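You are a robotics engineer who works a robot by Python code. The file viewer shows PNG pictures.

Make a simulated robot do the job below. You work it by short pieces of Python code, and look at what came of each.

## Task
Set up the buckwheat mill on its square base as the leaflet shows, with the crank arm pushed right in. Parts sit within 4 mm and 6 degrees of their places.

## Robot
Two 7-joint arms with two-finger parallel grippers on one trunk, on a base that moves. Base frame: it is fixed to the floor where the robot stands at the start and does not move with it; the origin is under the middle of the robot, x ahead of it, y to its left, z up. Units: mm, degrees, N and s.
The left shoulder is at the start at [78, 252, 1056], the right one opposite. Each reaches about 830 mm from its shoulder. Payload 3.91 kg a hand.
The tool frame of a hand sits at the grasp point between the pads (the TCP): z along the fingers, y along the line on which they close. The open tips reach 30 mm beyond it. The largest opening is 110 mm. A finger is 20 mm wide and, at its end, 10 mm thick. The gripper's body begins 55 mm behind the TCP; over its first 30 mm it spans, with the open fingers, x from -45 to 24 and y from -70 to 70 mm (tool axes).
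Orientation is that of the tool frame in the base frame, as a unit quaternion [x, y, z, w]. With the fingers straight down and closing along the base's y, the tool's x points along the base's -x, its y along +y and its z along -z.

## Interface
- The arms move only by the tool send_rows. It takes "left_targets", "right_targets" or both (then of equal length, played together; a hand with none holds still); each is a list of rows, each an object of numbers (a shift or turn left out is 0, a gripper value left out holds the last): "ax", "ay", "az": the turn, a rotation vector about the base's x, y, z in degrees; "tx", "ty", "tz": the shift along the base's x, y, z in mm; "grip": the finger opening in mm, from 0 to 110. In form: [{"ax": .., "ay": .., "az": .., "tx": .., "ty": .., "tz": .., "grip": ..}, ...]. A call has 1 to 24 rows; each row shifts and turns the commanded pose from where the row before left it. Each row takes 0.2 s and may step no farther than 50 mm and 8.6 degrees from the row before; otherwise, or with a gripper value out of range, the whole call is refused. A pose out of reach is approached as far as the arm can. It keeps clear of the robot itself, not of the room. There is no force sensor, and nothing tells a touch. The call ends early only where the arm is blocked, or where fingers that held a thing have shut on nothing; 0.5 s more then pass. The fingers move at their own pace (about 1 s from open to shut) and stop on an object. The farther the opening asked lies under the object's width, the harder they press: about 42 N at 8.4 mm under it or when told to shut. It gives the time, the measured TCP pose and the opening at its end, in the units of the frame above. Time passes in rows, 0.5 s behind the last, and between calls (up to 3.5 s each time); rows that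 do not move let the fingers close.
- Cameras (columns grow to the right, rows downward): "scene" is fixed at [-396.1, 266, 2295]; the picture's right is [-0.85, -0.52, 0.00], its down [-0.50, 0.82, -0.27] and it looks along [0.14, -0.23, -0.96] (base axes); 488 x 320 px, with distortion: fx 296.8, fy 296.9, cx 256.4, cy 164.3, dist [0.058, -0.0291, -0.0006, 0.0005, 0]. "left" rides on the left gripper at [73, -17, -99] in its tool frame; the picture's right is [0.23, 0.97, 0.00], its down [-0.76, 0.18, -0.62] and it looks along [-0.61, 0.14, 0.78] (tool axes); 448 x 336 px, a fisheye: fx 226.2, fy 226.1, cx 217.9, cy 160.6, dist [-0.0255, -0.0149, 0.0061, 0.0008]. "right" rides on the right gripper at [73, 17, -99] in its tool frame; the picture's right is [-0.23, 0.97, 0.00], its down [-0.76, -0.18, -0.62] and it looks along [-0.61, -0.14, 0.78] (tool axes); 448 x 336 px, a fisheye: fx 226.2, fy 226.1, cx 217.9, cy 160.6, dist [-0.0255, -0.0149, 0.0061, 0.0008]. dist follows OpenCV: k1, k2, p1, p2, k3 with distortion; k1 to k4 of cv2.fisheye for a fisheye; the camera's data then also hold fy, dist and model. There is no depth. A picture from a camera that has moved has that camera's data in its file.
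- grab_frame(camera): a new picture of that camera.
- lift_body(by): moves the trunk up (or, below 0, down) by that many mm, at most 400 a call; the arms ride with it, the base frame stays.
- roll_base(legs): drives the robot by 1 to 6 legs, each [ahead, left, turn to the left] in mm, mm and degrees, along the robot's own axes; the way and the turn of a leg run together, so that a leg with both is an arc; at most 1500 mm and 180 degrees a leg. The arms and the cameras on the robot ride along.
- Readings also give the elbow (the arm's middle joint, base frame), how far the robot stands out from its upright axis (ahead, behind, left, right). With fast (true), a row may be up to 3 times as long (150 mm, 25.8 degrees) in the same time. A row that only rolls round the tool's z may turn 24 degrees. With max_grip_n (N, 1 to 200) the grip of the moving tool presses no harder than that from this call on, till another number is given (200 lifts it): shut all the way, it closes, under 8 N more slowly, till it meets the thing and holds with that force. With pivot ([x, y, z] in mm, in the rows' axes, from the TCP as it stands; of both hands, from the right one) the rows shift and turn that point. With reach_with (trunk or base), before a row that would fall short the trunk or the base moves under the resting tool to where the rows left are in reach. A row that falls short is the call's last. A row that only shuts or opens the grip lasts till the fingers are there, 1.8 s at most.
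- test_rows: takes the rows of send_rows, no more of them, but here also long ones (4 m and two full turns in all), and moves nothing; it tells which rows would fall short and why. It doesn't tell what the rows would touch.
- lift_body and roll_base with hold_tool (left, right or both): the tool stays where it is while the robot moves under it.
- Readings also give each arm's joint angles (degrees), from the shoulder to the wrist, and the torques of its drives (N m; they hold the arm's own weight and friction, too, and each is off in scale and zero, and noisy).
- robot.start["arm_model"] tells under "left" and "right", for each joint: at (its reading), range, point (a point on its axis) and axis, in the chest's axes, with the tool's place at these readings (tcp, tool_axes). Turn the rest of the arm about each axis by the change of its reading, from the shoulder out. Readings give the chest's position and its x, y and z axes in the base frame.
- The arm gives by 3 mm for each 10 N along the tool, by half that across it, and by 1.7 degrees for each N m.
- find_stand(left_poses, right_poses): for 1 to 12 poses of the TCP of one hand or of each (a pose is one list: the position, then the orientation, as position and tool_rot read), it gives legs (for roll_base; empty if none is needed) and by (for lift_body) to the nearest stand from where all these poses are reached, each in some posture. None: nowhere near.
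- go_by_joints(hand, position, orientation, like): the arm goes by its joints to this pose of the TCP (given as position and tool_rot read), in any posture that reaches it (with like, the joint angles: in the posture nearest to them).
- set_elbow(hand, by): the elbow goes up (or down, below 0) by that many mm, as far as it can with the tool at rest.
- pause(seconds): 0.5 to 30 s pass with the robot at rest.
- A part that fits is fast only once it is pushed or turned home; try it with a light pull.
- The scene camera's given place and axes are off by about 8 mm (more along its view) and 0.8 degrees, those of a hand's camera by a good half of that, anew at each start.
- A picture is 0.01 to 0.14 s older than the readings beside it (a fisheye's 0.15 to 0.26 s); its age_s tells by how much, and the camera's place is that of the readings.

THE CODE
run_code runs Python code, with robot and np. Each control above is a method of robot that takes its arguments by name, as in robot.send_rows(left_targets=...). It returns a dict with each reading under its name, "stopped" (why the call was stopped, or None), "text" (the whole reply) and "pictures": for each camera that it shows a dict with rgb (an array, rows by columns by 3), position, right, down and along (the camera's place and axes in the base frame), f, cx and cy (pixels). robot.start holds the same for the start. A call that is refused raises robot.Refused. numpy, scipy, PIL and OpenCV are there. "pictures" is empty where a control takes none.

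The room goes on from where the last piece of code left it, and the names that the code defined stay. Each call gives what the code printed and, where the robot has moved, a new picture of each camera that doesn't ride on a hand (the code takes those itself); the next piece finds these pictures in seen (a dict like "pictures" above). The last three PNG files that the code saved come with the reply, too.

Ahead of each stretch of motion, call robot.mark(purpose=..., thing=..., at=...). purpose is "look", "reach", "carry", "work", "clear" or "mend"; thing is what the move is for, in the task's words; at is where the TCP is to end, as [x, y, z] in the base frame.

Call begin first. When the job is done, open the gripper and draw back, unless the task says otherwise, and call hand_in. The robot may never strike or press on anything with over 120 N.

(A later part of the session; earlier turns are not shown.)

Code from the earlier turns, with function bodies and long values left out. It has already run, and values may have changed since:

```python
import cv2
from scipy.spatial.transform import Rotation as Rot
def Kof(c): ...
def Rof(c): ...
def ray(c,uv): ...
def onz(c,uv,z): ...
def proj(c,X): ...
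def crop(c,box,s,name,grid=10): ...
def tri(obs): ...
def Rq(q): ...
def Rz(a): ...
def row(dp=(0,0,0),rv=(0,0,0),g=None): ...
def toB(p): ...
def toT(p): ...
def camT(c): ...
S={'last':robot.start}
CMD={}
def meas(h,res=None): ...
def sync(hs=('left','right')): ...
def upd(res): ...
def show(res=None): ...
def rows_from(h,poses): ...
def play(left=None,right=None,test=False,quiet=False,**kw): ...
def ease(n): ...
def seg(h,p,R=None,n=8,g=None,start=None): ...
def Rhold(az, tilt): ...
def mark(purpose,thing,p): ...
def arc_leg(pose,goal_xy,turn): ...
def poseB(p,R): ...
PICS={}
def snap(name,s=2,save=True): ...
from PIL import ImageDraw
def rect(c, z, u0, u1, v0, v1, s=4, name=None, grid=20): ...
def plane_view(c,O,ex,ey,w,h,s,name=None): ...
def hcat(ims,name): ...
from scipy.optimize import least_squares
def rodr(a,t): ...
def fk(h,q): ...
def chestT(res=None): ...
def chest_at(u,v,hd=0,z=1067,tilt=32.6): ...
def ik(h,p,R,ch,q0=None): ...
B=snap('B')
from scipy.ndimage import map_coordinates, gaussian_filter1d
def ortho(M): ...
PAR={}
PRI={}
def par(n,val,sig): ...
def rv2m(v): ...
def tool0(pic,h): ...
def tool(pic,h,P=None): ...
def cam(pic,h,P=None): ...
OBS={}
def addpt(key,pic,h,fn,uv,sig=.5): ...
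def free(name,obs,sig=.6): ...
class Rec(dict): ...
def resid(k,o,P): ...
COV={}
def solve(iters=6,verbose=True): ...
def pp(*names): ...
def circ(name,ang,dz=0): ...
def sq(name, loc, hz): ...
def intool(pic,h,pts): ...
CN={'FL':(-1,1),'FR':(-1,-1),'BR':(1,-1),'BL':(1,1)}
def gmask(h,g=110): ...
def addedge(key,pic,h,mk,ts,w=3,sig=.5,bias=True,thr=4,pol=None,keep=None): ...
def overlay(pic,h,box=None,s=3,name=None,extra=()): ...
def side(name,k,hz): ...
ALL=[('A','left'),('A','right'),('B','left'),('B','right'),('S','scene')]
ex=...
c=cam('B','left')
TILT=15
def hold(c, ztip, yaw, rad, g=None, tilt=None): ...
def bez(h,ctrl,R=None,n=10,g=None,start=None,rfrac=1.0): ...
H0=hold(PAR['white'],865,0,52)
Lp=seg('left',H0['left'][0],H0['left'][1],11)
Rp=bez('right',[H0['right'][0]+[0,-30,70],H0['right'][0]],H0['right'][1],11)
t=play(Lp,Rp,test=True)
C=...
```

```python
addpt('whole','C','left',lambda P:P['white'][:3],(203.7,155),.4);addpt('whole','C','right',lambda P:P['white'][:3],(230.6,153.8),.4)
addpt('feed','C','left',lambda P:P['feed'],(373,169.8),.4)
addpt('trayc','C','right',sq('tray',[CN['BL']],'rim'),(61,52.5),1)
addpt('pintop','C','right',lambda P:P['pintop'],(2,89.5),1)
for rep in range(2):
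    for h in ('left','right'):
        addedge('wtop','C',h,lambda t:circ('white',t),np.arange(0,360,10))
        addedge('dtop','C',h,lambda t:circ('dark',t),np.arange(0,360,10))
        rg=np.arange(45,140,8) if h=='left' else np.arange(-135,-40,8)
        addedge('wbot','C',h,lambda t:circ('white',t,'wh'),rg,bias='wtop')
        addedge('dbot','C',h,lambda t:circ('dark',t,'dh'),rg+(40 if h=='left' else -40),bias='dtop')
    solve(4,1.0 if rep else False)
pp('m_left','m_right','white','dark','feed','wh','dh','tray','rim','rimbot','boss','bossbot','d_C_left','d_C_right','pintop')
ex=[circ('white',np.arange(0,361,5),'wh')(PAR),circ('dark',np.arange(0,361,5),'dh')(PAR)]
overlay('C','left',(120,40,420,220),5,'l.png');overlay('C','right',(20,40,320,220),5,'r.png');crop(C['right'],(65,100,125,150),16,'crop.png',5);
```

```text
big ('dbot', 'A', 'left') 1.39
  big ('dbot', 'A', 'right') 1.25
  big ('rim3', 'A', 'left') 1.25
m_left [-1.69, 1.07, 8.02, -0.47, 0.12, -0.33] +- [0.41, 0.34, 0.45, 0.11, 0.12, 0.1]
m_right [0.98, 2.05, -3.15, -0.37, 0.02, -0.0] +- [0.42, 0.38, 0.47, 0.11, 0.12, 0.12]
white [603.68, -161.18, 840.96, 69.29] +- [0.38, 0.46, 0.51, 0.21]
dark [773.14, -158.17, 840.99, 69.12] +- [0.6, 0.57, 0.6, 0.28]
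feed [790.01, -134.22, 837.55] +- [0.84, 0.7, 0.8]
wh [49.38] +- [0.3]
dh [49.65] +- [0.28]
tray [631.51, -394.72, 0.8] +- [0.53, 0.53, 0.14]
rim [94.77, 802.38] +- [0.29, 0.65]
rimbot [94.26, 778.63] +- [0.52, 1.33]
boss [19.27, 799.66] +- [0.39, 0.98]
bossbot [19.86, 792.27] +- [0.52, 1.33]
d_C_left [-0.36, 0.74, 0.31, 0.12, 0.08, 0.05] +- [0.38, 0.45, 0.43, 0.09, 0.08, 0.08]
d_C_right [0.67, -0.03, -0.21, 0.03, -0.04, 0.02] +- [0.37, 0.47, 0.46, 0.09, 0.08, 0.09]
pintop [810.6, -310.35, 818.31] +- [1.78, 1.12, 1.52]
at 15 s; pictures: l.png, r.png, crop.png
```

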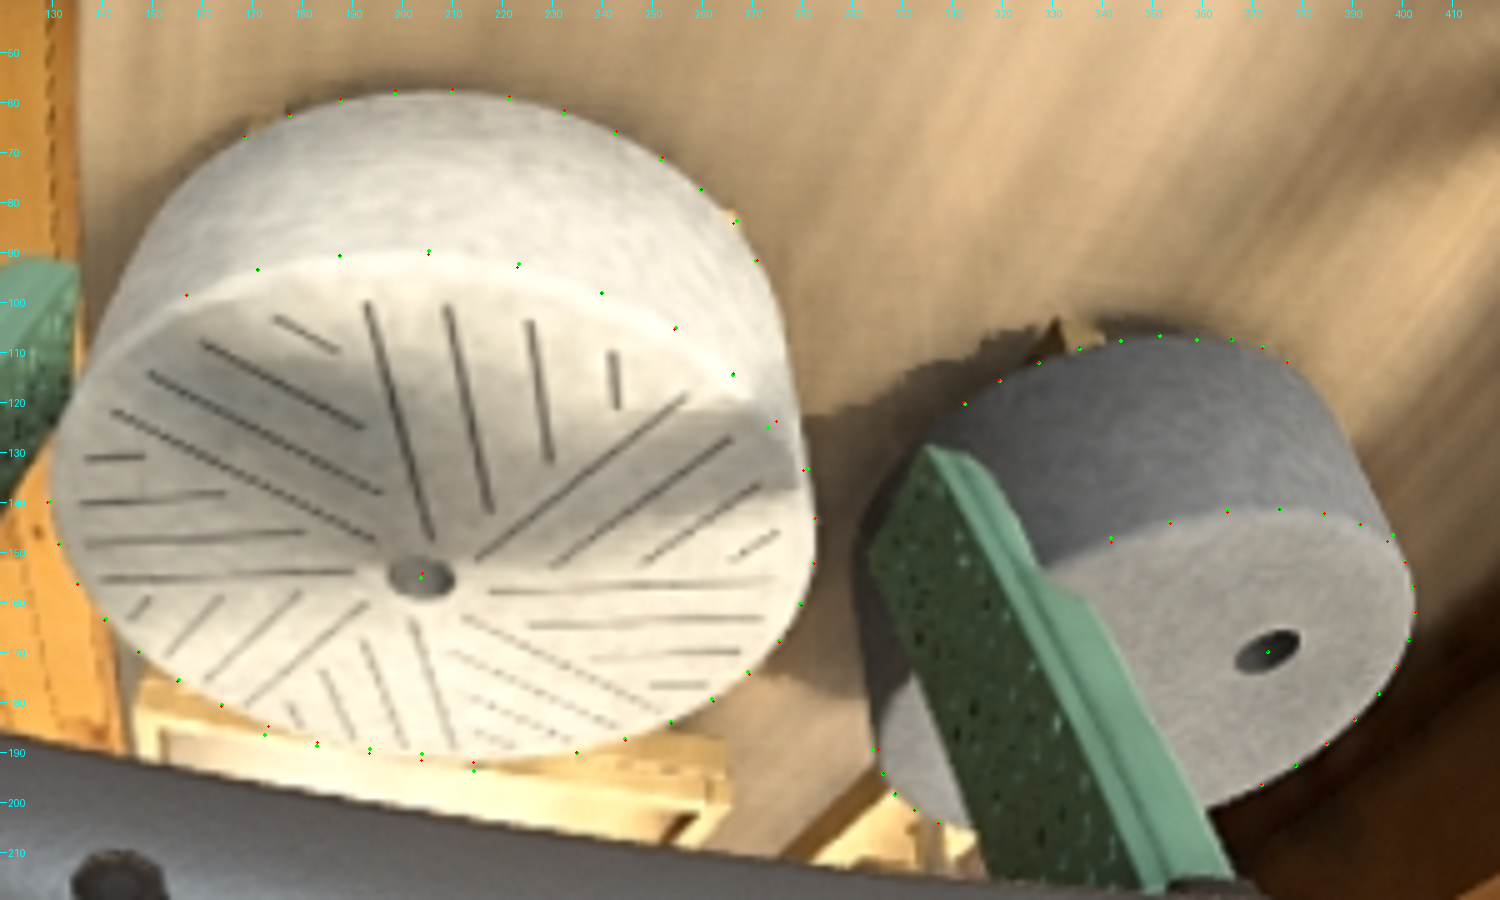

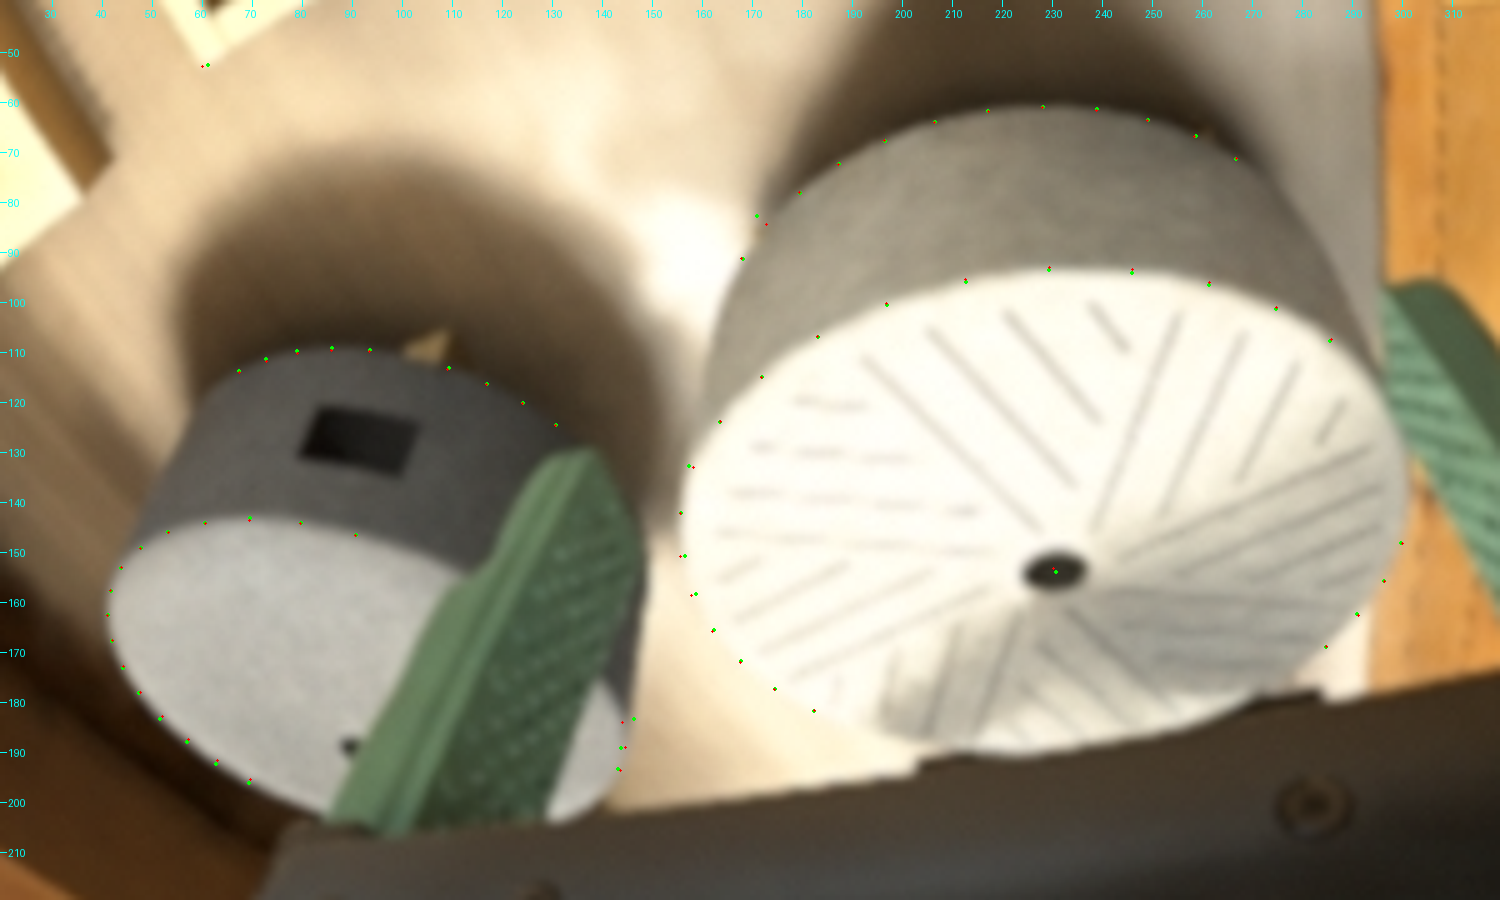

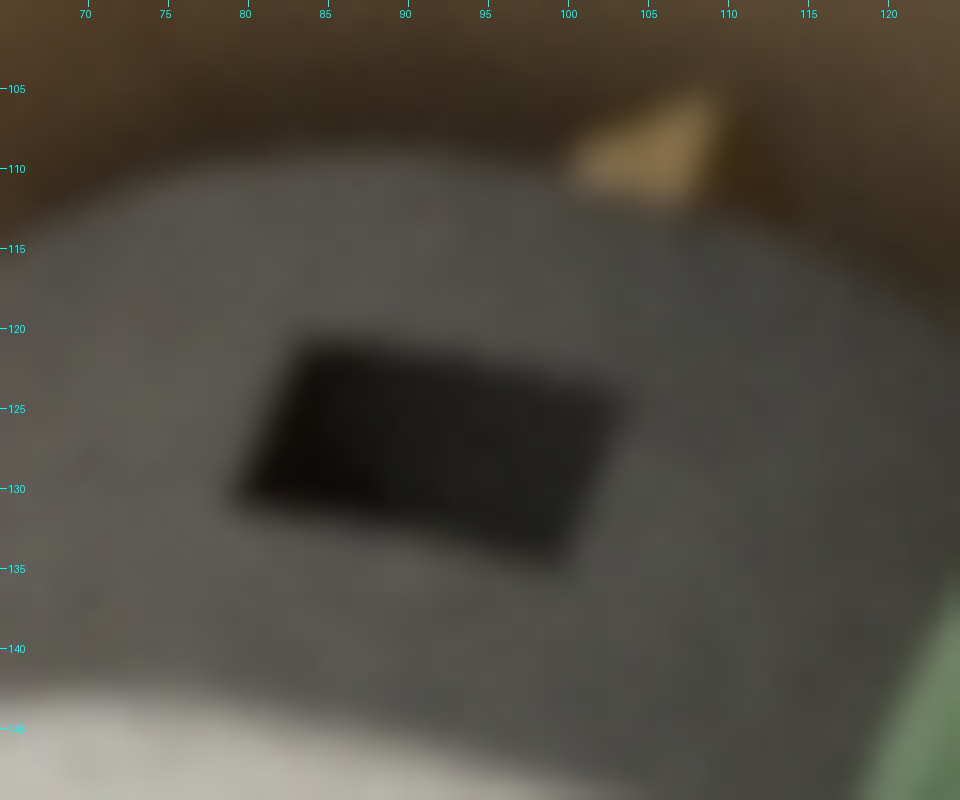

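```python
def oncyl(c,uv,cen,R):
    d=ray(c,uv);P=c['position'];o=P[:2]-np.array(cen[:2]);a=(d[:,:2]**2).sum(1);b=d[:,:2]@o;t=(-b-np.sqrt(b*b-a*(o@o-R*R)))/a
    return P+d*t[:,None]
X=oncyl(cam('C','right'),[(83,120),(104,123.8),(99.8,135.8),(78.5,131.3)],PAR['dark'],69.8)
print(X,np.degrees(np.arctan2(X[:,1]-PAR['dark'][1],X[:,0]-PAR['dark'][0])),np.linalg.norm(X[0]-X[1]),np.linalg.norm(X[2]-X[3]))
X=onz(cam('C','left'),[(196.8,154.3),(210.6,155.7)],841);print('hole dia',np.linalg.norm(X[0]-X[1]))
def both(seq): return [x['left'] for x in seq],[x['right'] for x in seq]
def wrench(h,res,ref):
    cp,cR=chestT(res);a,b,P,Ax=fk(h,res[h+'_joint angles'])
    J=np.array([np.r_[cR@np.cross(Ax[i],(a-P[i])/1000),cR@Ax[i]] for i in range(7)])
    dt=np.array(res[h+'_joint torques'])-np.array(ref[h+'_joint torques']);w=1/np.array([.4,.4,.3,.3,.08,.08,.08])
    Aw=np.vstack([J*w[:,None],np.c_[np.zeros((3,3)),np.eye(3)/.7]])
    return np.linalg.lstsq(Aw,np.r_[dt*w,0,0,0],rcond=None)[0]   # force the hand exerts
W=PAR['white'][:2].copy()
seq=[hold(W,865+(817-865)*s,0,52-1.5*s,110) for s in ease(5)]+[hold(W,817,0,r_,g_) for r_,g_ in ((50,104),(49,98),(47.5,98),(46,98))]
mark('reach','light lower millstone',seq[-1]['left'][0])
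ref=S['last']
res=play(*both(seq))
for h in ('left','right'):print(h,wrench(h,res,ref))
D=snap('D')
```

```text
[[ 745.1 -222.1  808.8]
 [ 724.5 -208.2  808.9]
 [ 724.3 -208.   825.8]
 [ 744.5 -221.8  825.2]] [-113.7 -134.2 -134.4 -114.2] 24.91094958533395 24.46606652522015
hole dia 12.42524129856876
t 17.7 stopped None
left pos [603.2 -96.3 842.8] err [-0.5  1.4 -0.6] rerr [ 0.7  0.1 -0.2] open 98.5 q [108.3, 58.2, -78.6, 122.1, 90.0, -80.5, -27.4] tau [15.46, 0.56, 14.1, 1.06, 0.21, 2.01, 0.02]
right pos [ 603.2 -228.9  844.1] err [-0.4 -4.3  0.7] rerr [-0.9  0.3  0.2] open 98.9 q [111.7, 8.5, -83.0, 99.0, 80.5, -82.7, -1.0] tau [16.51, -4.69, 8.78, 1.42, -0.11, 2.43, 0.33]
left [ 0.7 -3.3  1.8 -0.6 -0.3  0.2]
right [ 1.1 12.5 -1.6 -0.2 -0.1 -0.2]
at 18 s; pictures: scene, l.png, r.png
```

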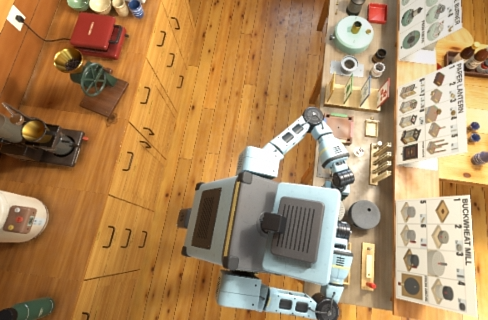

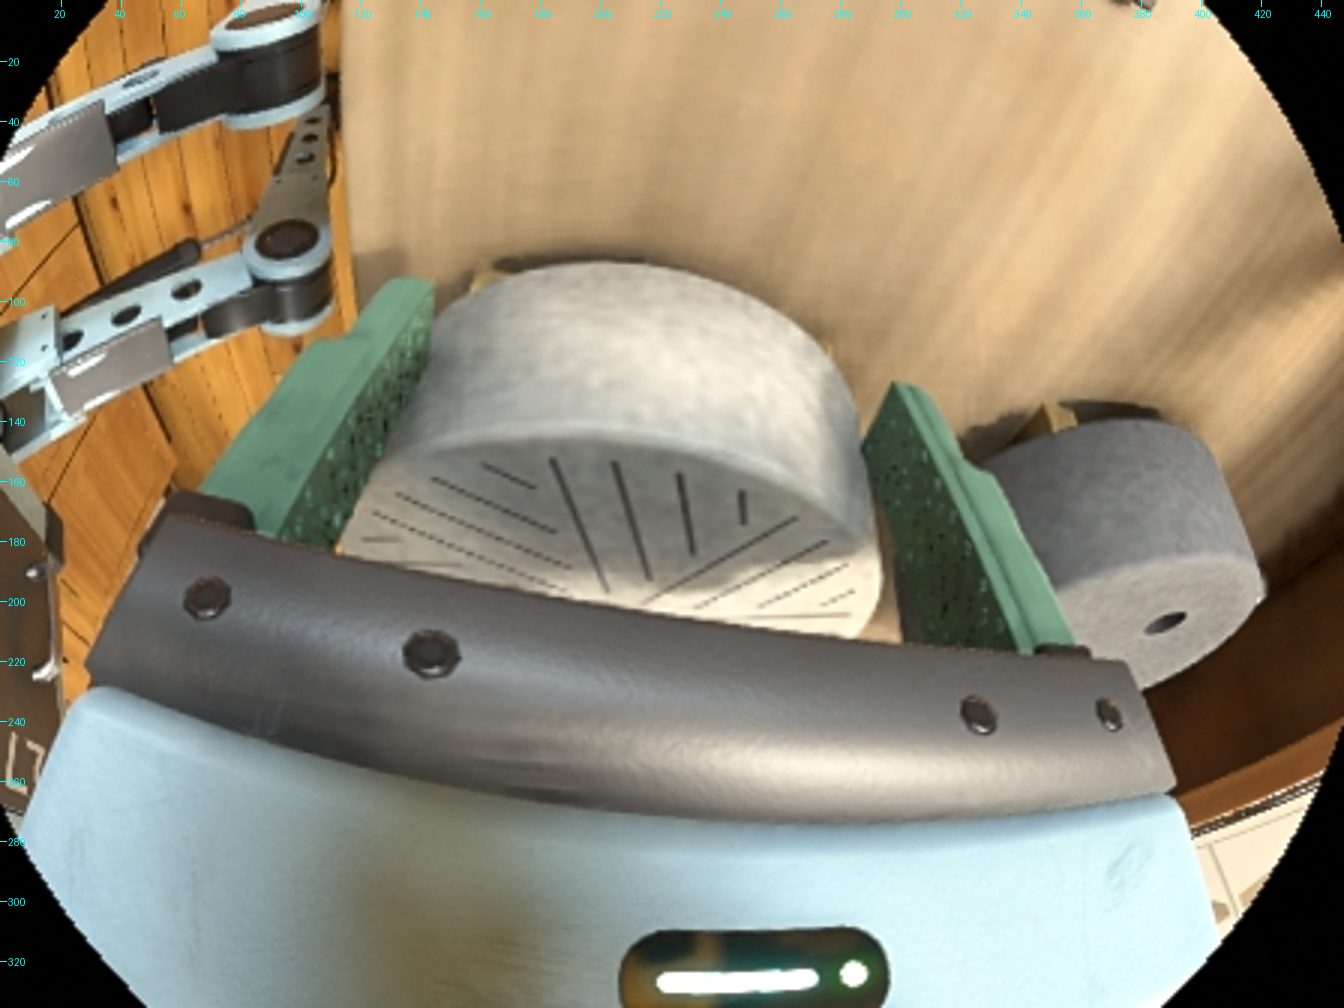

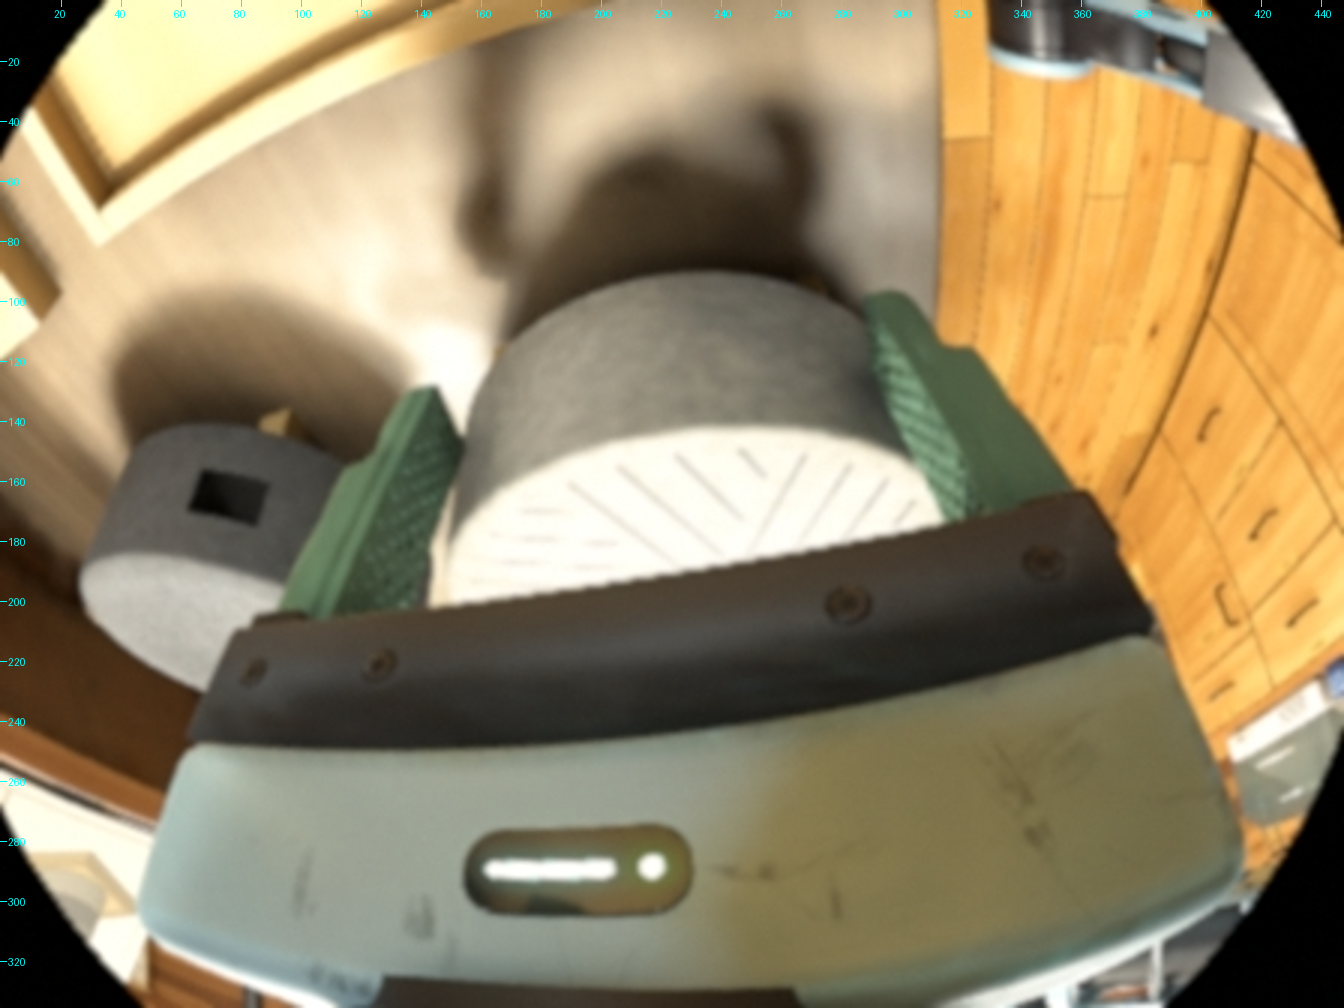

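```python
seq=[hold(W,817,0,r_,g_) for r_,g_ in ((44,95),(42,95),(40,95))]
mark('reach','light lower millstone',seq[-1]['left'][0])
res=play(*both(seq))
for h in ('left','right'):print(h,wrench(h,res,ref))
E=snap('E',save=False)
def fitstone(pic,name,init,w=(4,2),tilt=True,ref_='white',toprange=75,botrange=44,yaw=0):
    nm=name+'_'+pic; par(nm,[init[0],init[1],init[2],0,0],[20,20,20,3 if tilt else .01,3 if tilt else .01])
    hh={'white':'wh','dark':'dh'}[ref_]
    def mk(bot):
        def g(t):
            a=np.radians(t)
            def f(P):
                r=P[ref_][3];x=P[nm];loc=np.c_[r*np.cos(a),r*np.sin(a),np.full(len(a),-P[hh][0] if bot else 0)]
                return x[:3]+loc@rv2m(np.array([x[3],x[4],0])).T
            return f
        return g
    for ww in w:
        for h,az in (('left',90+yaw),('right',-90+yaw)):
            addedge(name+'top',pic,h,mk(0),az+np.arange(-toprange,toprange+1,5),w=ww,bias=name,thr=3)
            addedge(name+'bot',pic,h,mk(1),az+np.arange(-botrange,botrange+1,4),w=ww,bias=name,thr=3)
        solve_only([pic],[nm])
    pp(nm); return PAR[nm]
def solve_only(pics,names,iters=5):
    obs={k:o for k,o in OBS.items() if k[1] in pics}
    names=list(names)+sorted({o['bias'] for o in obs.values() if o['bias']})+sorted({'d_%s_%s'%k[1:] for k in obs if k[2]!='scene'})
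    sz=[len(PAR[a]) for a in names];x0=np.concatenate([PAR[a] for a in names]);m=np.concatenate([PRI[a][0] for a in names]);sg=np.concatenate([PRI[a][1] for a in names])
    def f(x):
        for a,v in zip(names,np.split(x,np.cumsum(sz)[:-1])):PAR[a]=v.copy()
        r=np.concatenate([resid(k,o,PAR) for k,o in obs.items()]);r=np.sign(r)*2*np.sqrt(2*(np.sqrt(1+(r/2)**2)-1))
        return np.r_[r,(x-m)/sg]
    s=least_squares(f,x0,diff_step=None,x_scale=sg,max_nfev=20);f(s.x);Cv=np.sqrt(np.diag(np.linalg.inv(s.jac.T@s.jac)))
    for a,v in zip(names,np.split(Cv,np.cumsum(sz)[:-1])):COV[a]=v
fitstone('E','w',[W[0],W[1],841]);pp('d_E_left','d_E_right')
```

```text
t 18.4 stopped None
left pos [603.6 -96.2 843. ] err [-0.1  7.6 -0.4] rerr [ 1.5  0.4 -0.3] open 97.6 q [108.6, 57.7, -78.7, 121.8, 89.9, -81.5, -27.2] tau [16.33, -5.15, 15.03, 3.4, 1.82, 5.02, 0.18]
right pos [ 603.2 -228.6  844.5] err [ -0.5 -10.    1.1] rerr [-1.9  0.5  0.3] open 97.2 q [111.9, 7.8, -83.1, 98.0, 81.0, -83.7, -1.4] tau [17.65, -10.22, 11.55, 1.69, -0.54, 5.74, 0.51]
left [  1.1 -17.9   2.4  -1.3  -0.2   0.3]
right [ 3.  28.6 -0.9  0.  -0.2 -0.4]
w_E [602.64, -162.16, 842.67, -0.28, 0.6] +- [0.45, 0.54, 0.5, 0.15, 0.21]
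d_E_left [-0.48, -0.66, 0.14, -0.1, 0.01, -0.01] +- [0.45, 0.5, 0.56, 0.1, 0.1, 0.1]
d_E_right [0.49, 0.66, -0.14, 0.09, -0.01, -0.02] +- [0.45, 0.5, 0.56, 0.1, 0.1, 0.1]
at 18 s; pictures: scene
```

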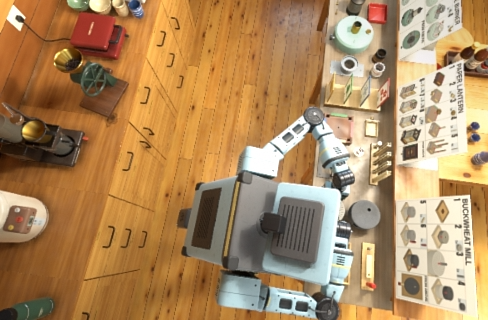

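```python
seq=[hold(W,817+42*s,0,38.5,None) for s in ease(7)]
TR=PAR['tray'][:2].copy()
mark('carry','light lower millstone',hold(TR,818,-20,49)['left'][0])
res=play(*both(seq))
for h in ('left','right'):print(h,wrench(h,res,ref))
F=snap('F')
zz=(meas('left')[0][2]+meas('right')[0][2])/2-843.7+841.5
fitstone('F','w',[W[0],W[1],zz],w=(6,3,2));
```

```text
t 20.3 stopped None
left pos [605.9 -95.  878. ] err [ 2.2 10.3 -7.4] rerr [ 2.5  0.4 -0.1] open 97.8 q [112.3, 56.8, -75.9, 122.0, 93.8, -86.5, -25.4] tau [19.88, -6.48, 20.41, 4.83, 3.74, 6.22, 0.09]
right pos [ 606.  -225.9  879.7] err [ 2.3 -8.8 -5.7] rerr [-2.9  0.2  0.2] open 97.2 q [115.1, 6.8, -80.4, 97.6, 83.9, -87.4, -0.6] tau [21.12, -10.75, 15.93, 2.83, -0.05, 6.5, 0.57]
left [ -3.8 -20.6  18.7  -2.1   0.2   0.2]
right [ 0.  27.  11.3  0.6 -0.2 -0.4]
w_F [604.97, -160.95, 878.33, 1.56, 0.7] +- [0.45, 0.53, 0.48, 0.14, 0.18]
at 20 s; pictures: scene, l.png, r.png
```

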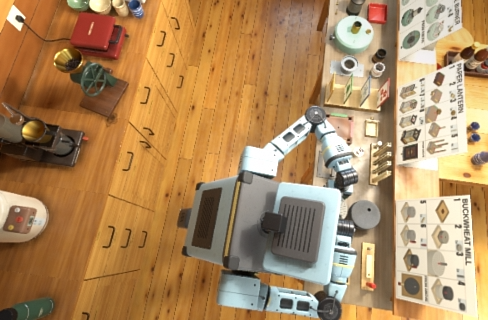

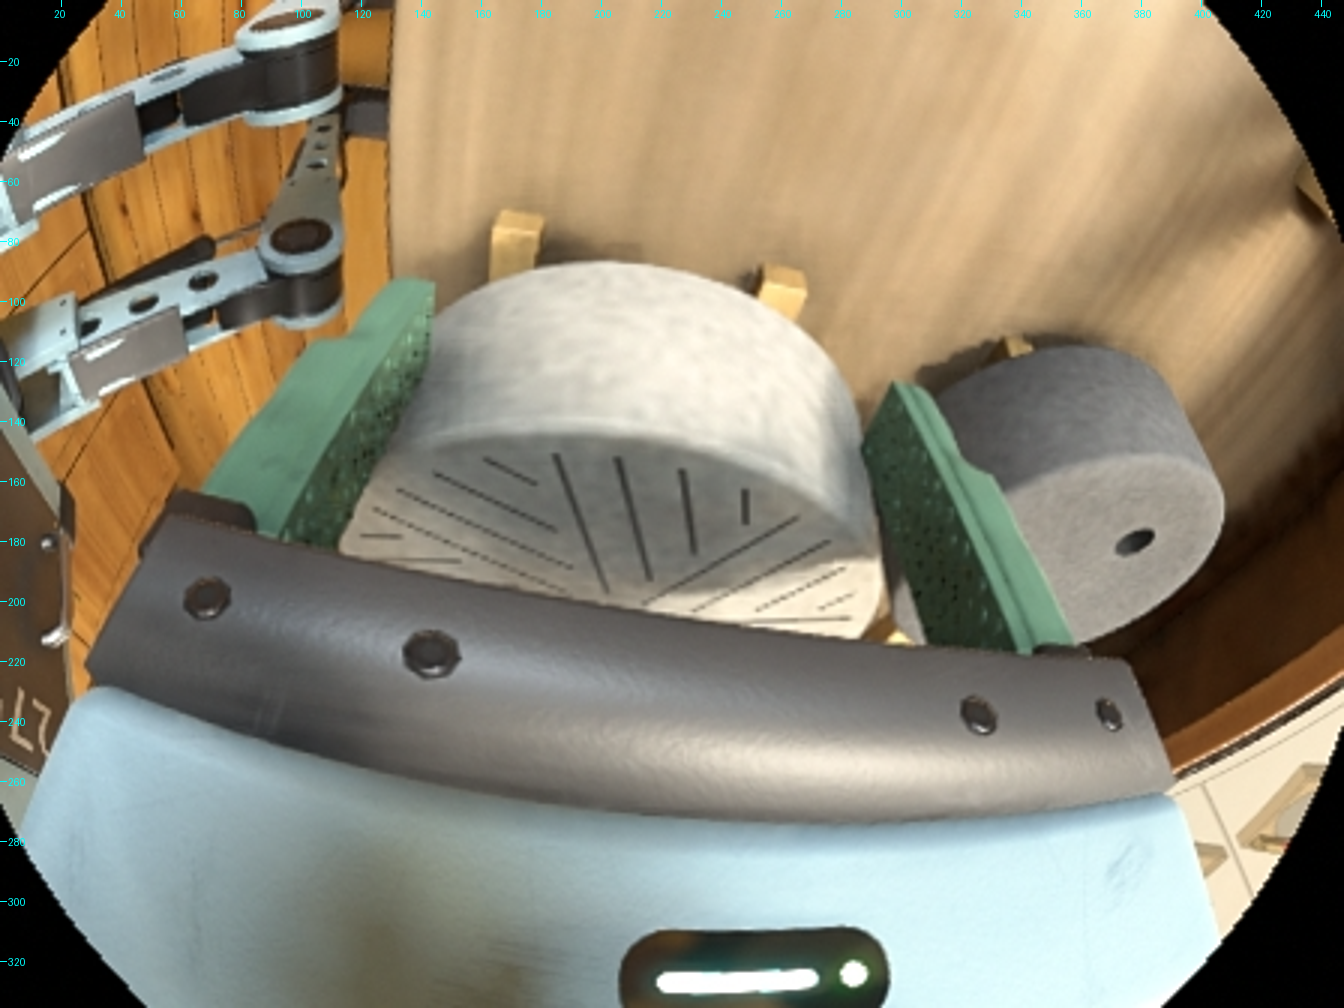

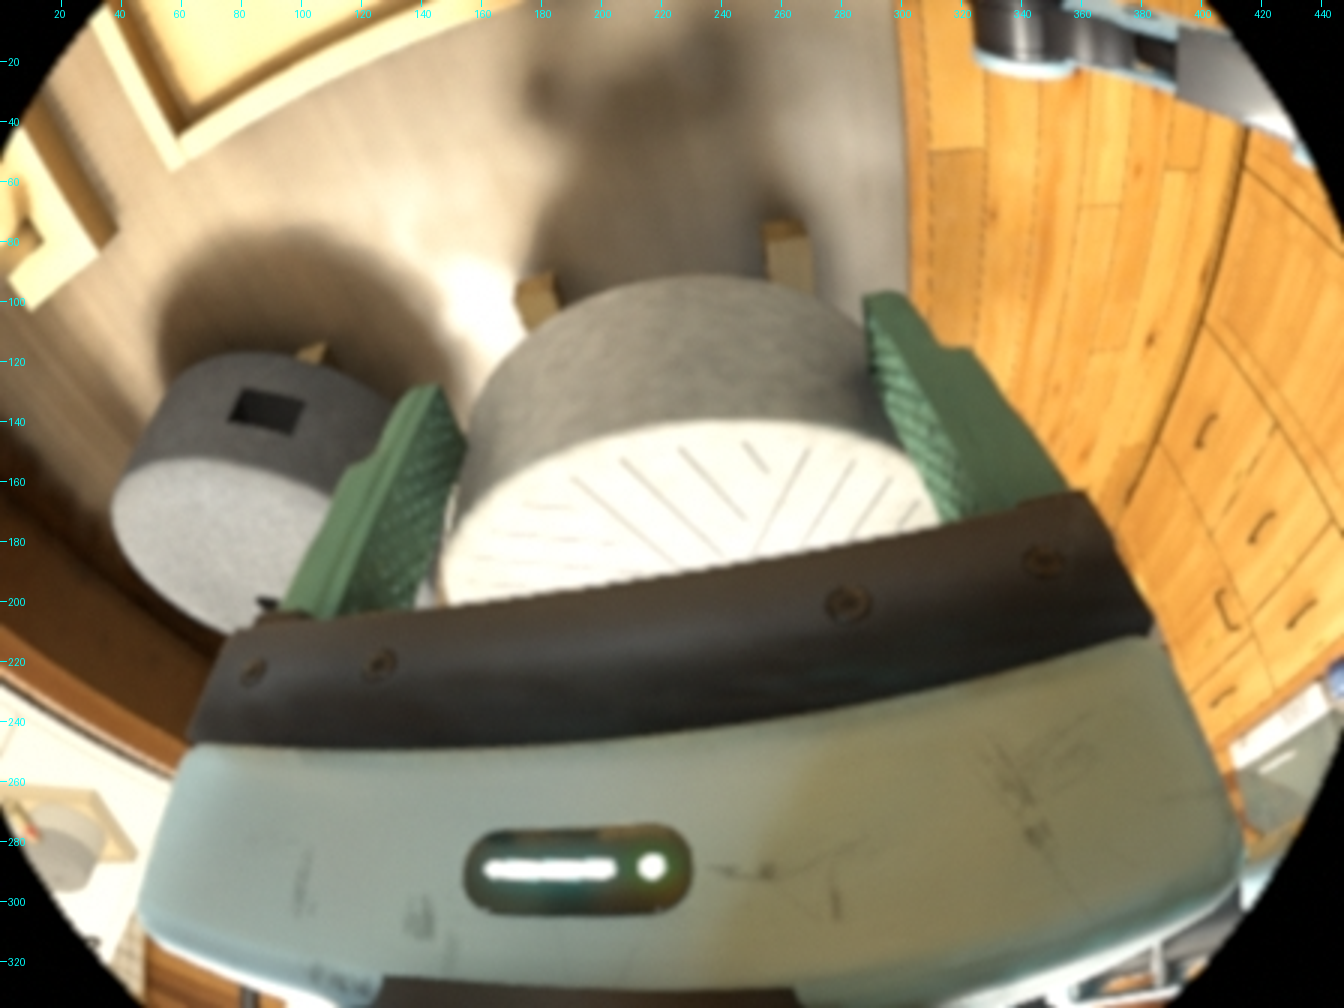

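```python
def hold2(c,ztip,yaw,rad,g=None,roll=0,pitch=0):
    Hh=hold(c,ztip,yaw,rad,g);Q=Rot.from_rotvec([roll,pitch,0],degrees=True);o=np.array([c[0],c[1],ztip])
    return {h:(o+Q.apply(p-o),Q*R,g) for h,(p,R,g) in Hh.items()}
tgt=TR-[1.2,0]
seq=[hold2(W+(tgt-W)*s,859-17*s**3,-20*s,38.5,None,-1.2*s,-0.4*s) for s in ease(14)]
t=play(*both(seq),test=True)
if 'every row' in t['text']:
    res=play(*both(seq)); G=snap('G')
    zz=(meas('left')[0][2]+meas('right')[0][2])/2-.5
    fitstone('G','w',[TR[0],TR[1],zz],w=(6,3,2),yaw=-20);
```

```text
every row is in reach
t 23.5 stopped None
left pos [ 653.9 -331.   860.6] err [ 4.6 10.6 -6.8] rerr [ 2.4 -0.4  0.1] open 98.0 q [114.0, 14.9, -81.4, 92.6, 89.1, -85.3, -33.2] tau [24.21, -9.8, 24.11, 5.89, 3.8, 5.96, 0.17]
right pos [ 609.8 -453.7  862.9] err [-1.2 -7.  -6.5] rerr [-2.5  1.  -0.1] open 97.3 q [110.4, 45.6, -77.5, 123.0, 82.9, -86.6, 5.9] tau [20.3, -7.62, 14.42, 2.99, -0.01, 6.03, 0.38]
w_G [630.75, -392.12, 867.55, 1.0, -0.55] +- [0.46, 0.53, 0.5, 0.16, 0.2]
at 23 s; pictures: scene, l.png, r.png
```

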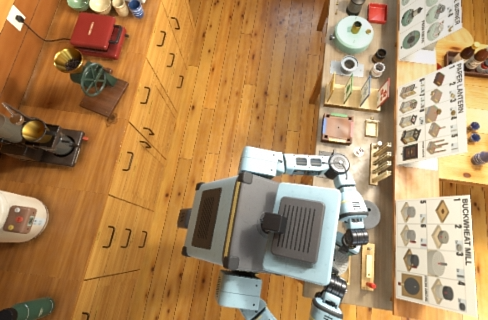

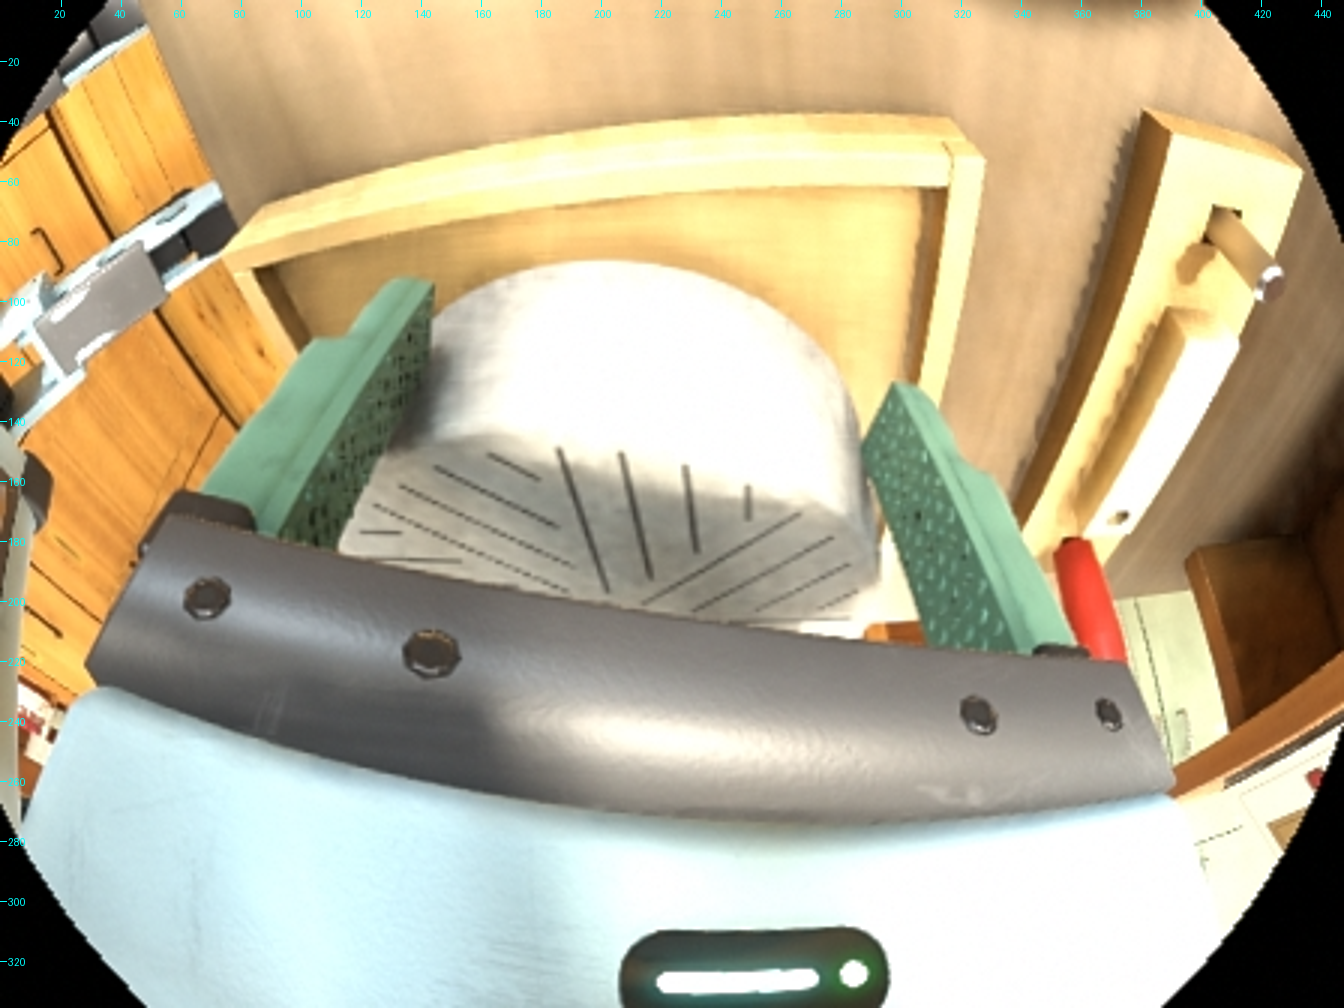

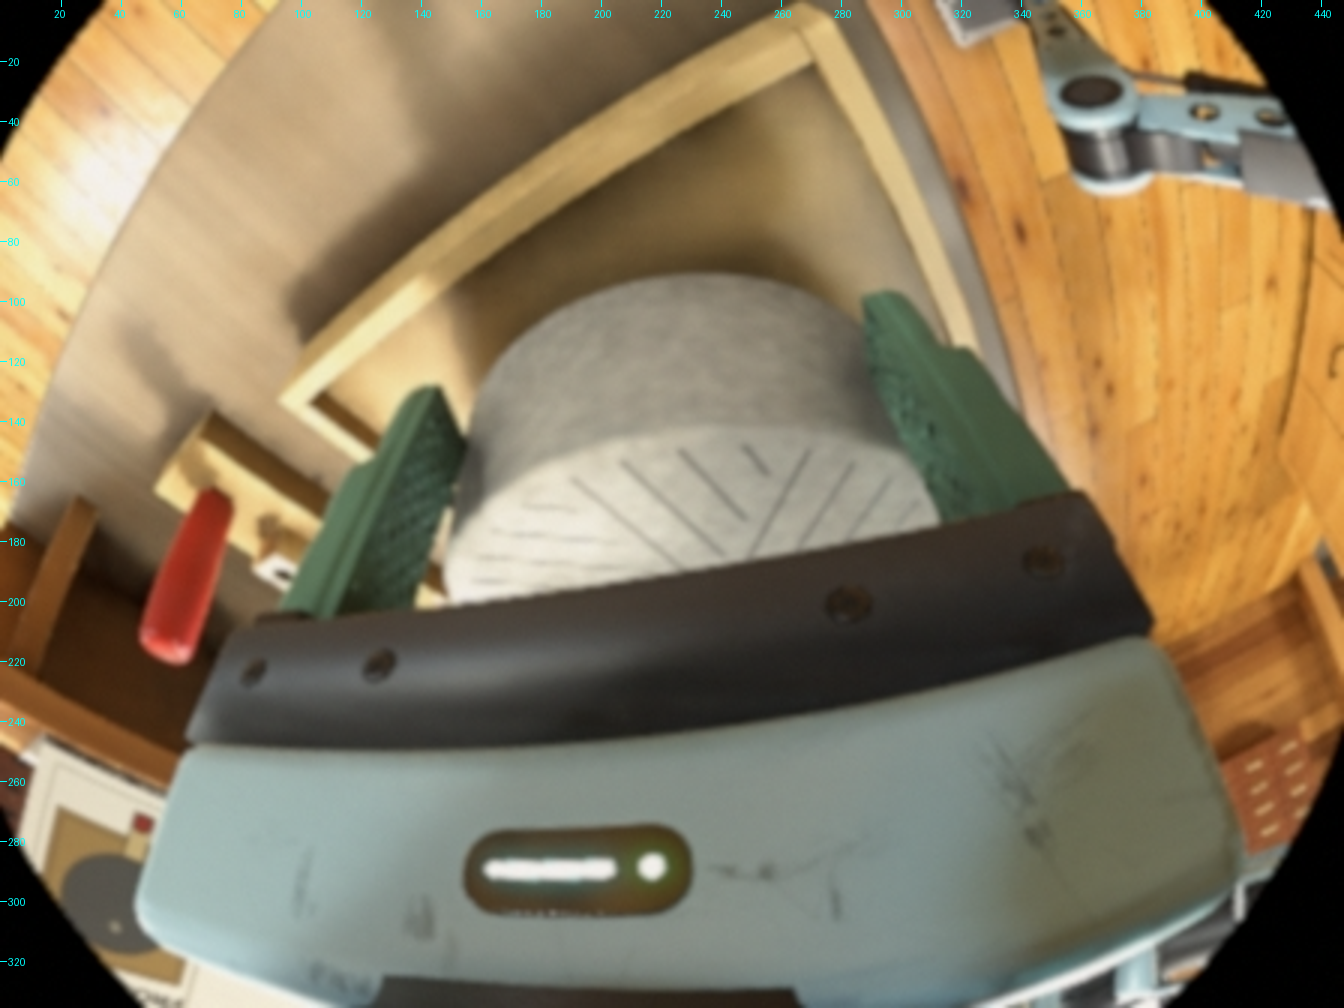

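```python
par('rimin',[87,802.3],[5,.5])
def addtray(pic,w=3,sides={'left':(0,1,2),'right':(0,3,2)},keep=None):
    for h in sides:
        near=1 if h=='left' else 3
        for k in sides[h]:
            ts=np.linspace(.05,.95,13) if k==near else (np.linspace(.72,.96,5) if (k==0)==(h=='left') else np.linspace(.04,.28,5))
            addedge('rimin%d'%k,pic,h,lambda t:side('tray',k,'rimin')(t),ts,w=w,bias='rimin',thr=3)
            if k==near: addedge('rimbot%d'%k,pic,h,lambda t:side('tray',k,'rimbot')(t),ts,w=w,bias='rim')
            else: addedge('rim%d'%k,pic,h,lambda t:side('tray',k,'rim')(t),ts,w=w,bias='rim')
addpt('trayc','G','left',sq('tray',[CN['FL'],CN['BL']],'rim'),[(73,85),(328.5,52.5)],.8)
addpt('trayi','G','left',sq('tray',[CN['FL'],CN['BL']],'rimin'),[(82.5,89),(316,62)],.8)
addpt('trayc','G','right',sq('tray',[CN['FR'],CN['BR']],'rim'),[(274.5,5),(92.5,133)],.8)
addpt('trayi','G','right',sq('tray',[CN['FR'],CN['BR']],'rimin'),[(271.5,20),(103,134)],.8)
solve_only(['G'],['w_G','rimin']);pp('w_G','d_G_left','d_G_right','rimin')
addtray('G')
solve_only(['G'],['w_G','rimin']);pp('w_G','d_G_left','d_G_right','rimin')
overlay('G','left',(60,20,340,220),5,'l.png');overlay('G','right',(80,0,360,220),5,'r.png');
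```

```text
w_G [631.14, -390.97, 865.16, 0.84, -0.5] +- [0.31, 0.37, 0.41, 0.15, 0.21]
d_G_left [-0.29, -1.11, -1.8, -0.27, 0.04, 0.0] +- [0.29, 0.38, 0.46, 0.1, 0.09, 0.1]
d_G_right [0.34, 2.88, -0.72, 0.32, -0.04, -0.03] +- [0.3, 0.35, 0.48, 0.1, 0.09, 0.09]
rimin [84.69, 803.67] +- [0.29, 0.42]
w_G [631.56, -390.74, 864.03, 0.73, -0.49] +- [0.21, 0.22, 0.26, 0.14, 0.21]
d_G_left [0.23, 0.22, -2.11, -0.31, 0.04, 0.0] +- [0.18, 0.25, 0.28, 0.09, 0.08, 0.08]
d_G_right [0.21, 2.05, -0.78, 0.27, -0.03, -0.08] +- [0.18, 0.24, 0.35, 0.09, 0.09, 0.07]
rimin [85.41, 804.57] +- [0.18, 0.22]
at 23 s; pictures: l.png, r.png
```

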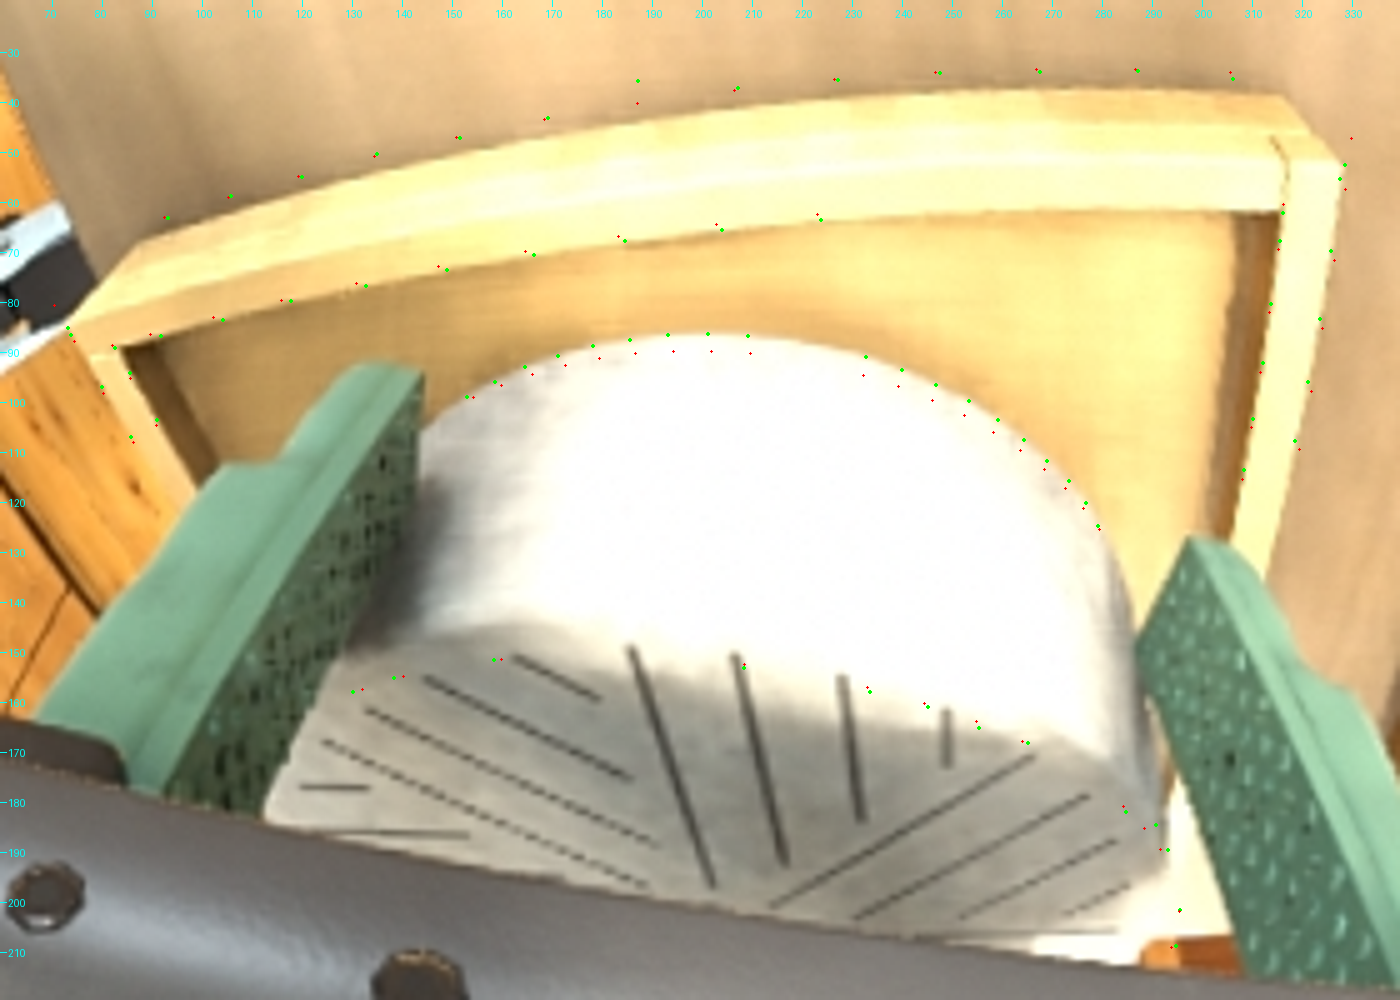

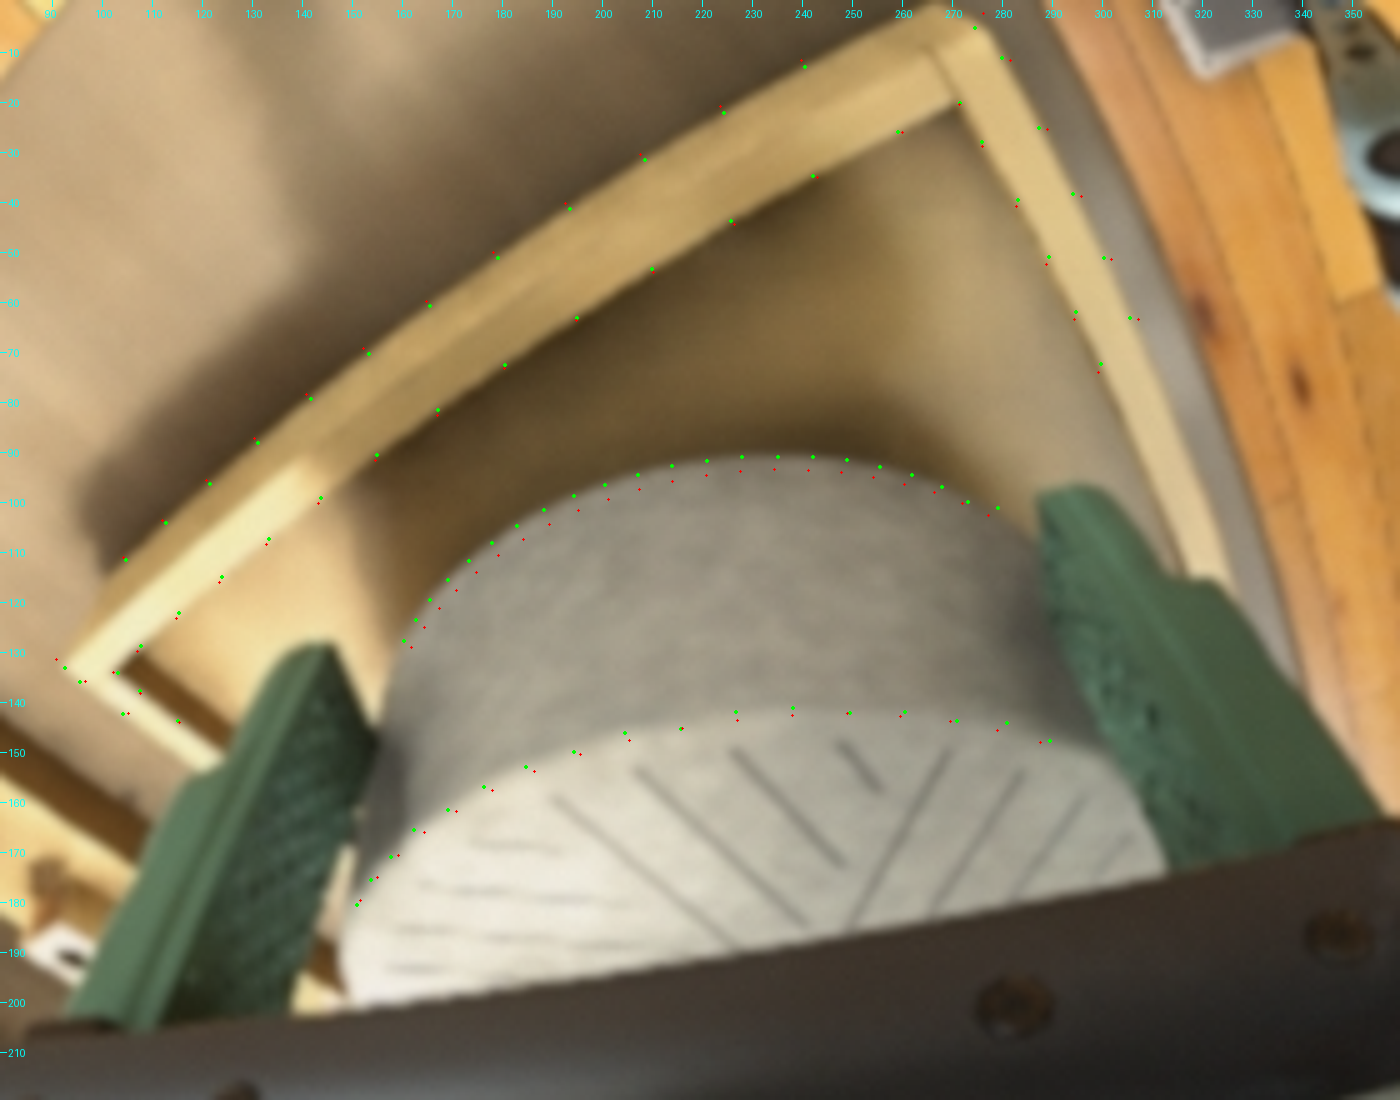

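```python
for k in [k for k in OBS if k[1] in 'EFG' and (k[0]=='wtop' and k[2]=='left')]: OBS.pop(k)
for k in [k for k in OBS if k[1]=='G' and k[0].startswith(('rim','trayc'))]: OBS.pop(k)
c=cam('C','left');th=np.radians(110.7);e1=np.array([np.cos(th),np.sin(th)]);e2=np.array([-np.sin(th),np.cos(th)])
for a,b in [((192.7,100),(205.7,147.5)),((208.7,101),(217.5,142)),((225.3,103.7),(229.5,132)),((241.8,109.7),(243,121.5))]:
    X=onz(c,[a,b],841)[:,:2]-PAR['white'][:2];print(X@e1,X@e2)
def addridge(key,pic,h,mk,ts,w=3,sig=.4):
    ts=np.array(ts,float);c=cam(pic,h);a=proj(c,mk(ts)(PAR));b=proj(c,mk(ts+[0,0,1e-2])(PAR));t=b-a;t/=np.linalg.norm(t,axis=1,keepdims=True);n=np.c_[t[:,1],-t[:,0]]
    img=c['rgb'].astype(float).mean(2);m=gmask(h,PICS[pic]['res'][h+'_opening']);s=np.arange(-w-3,w+3.01,.1);ok=[];uv=[]
    for i in range(len(ts)):
        x,y=a[i]
        if not(3<x<444 and 3<y<332) or m[int(round(y)),int(round(x))]: continue
        q=a[i]+s[:,None]*n[i];pr=np.mean([map_coordinates(img,[q[:,1]+k*t[i,1],q[:,0]+k*t[i,0]],order=1) for k in (-1.5,-.5,.5,1.5)],0)
        g=gaussian_filter1d(pr,8,order=2,mode='nearest',truncate=6)*100;j=30+np.argmax(g[30:-30])
        if j<=30 or j>=len(s)-31 or g[j]<4: continue
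        ok.append(i);uv.append(q[j])
    if len(ok)>1: OBS[key,pic,h]=dict(fn=mk(ts[ok]),uv=np.array(uv),n=n[ok],sig=sig,bias=None)
    return len(ok)
def grooves(nm,yn):
    def g(ts):
        def f(P):
            th=np.radians(P[yn][0]+45*ts[:,0]);d=P['gr'][0]+P['gr'][1]*ts[:,1];x=P[nm]
            loc=np.c_[ts[:,2]*np.cos(th)-d*np.sin(th),ts[:,2]*np.sin(th)+d*np.cos(th),np.full(len(ts),P['gr'][2])]
            return x[:3]+(loc if len(x)==4 else loc@rv2m(np.array([x[3],x[4],0])).T)
        return f
    return g
```

```text
[60.8  9.1] [-2.7 -3.1]
[58.8 15.5] [-13.7 -14.1]
[55.4 26.7] [-24.9 -25.2]
[49.1 37.4] [-36.1 -36.3]
at 23 s; pictures: none, as the robot has not moved
```

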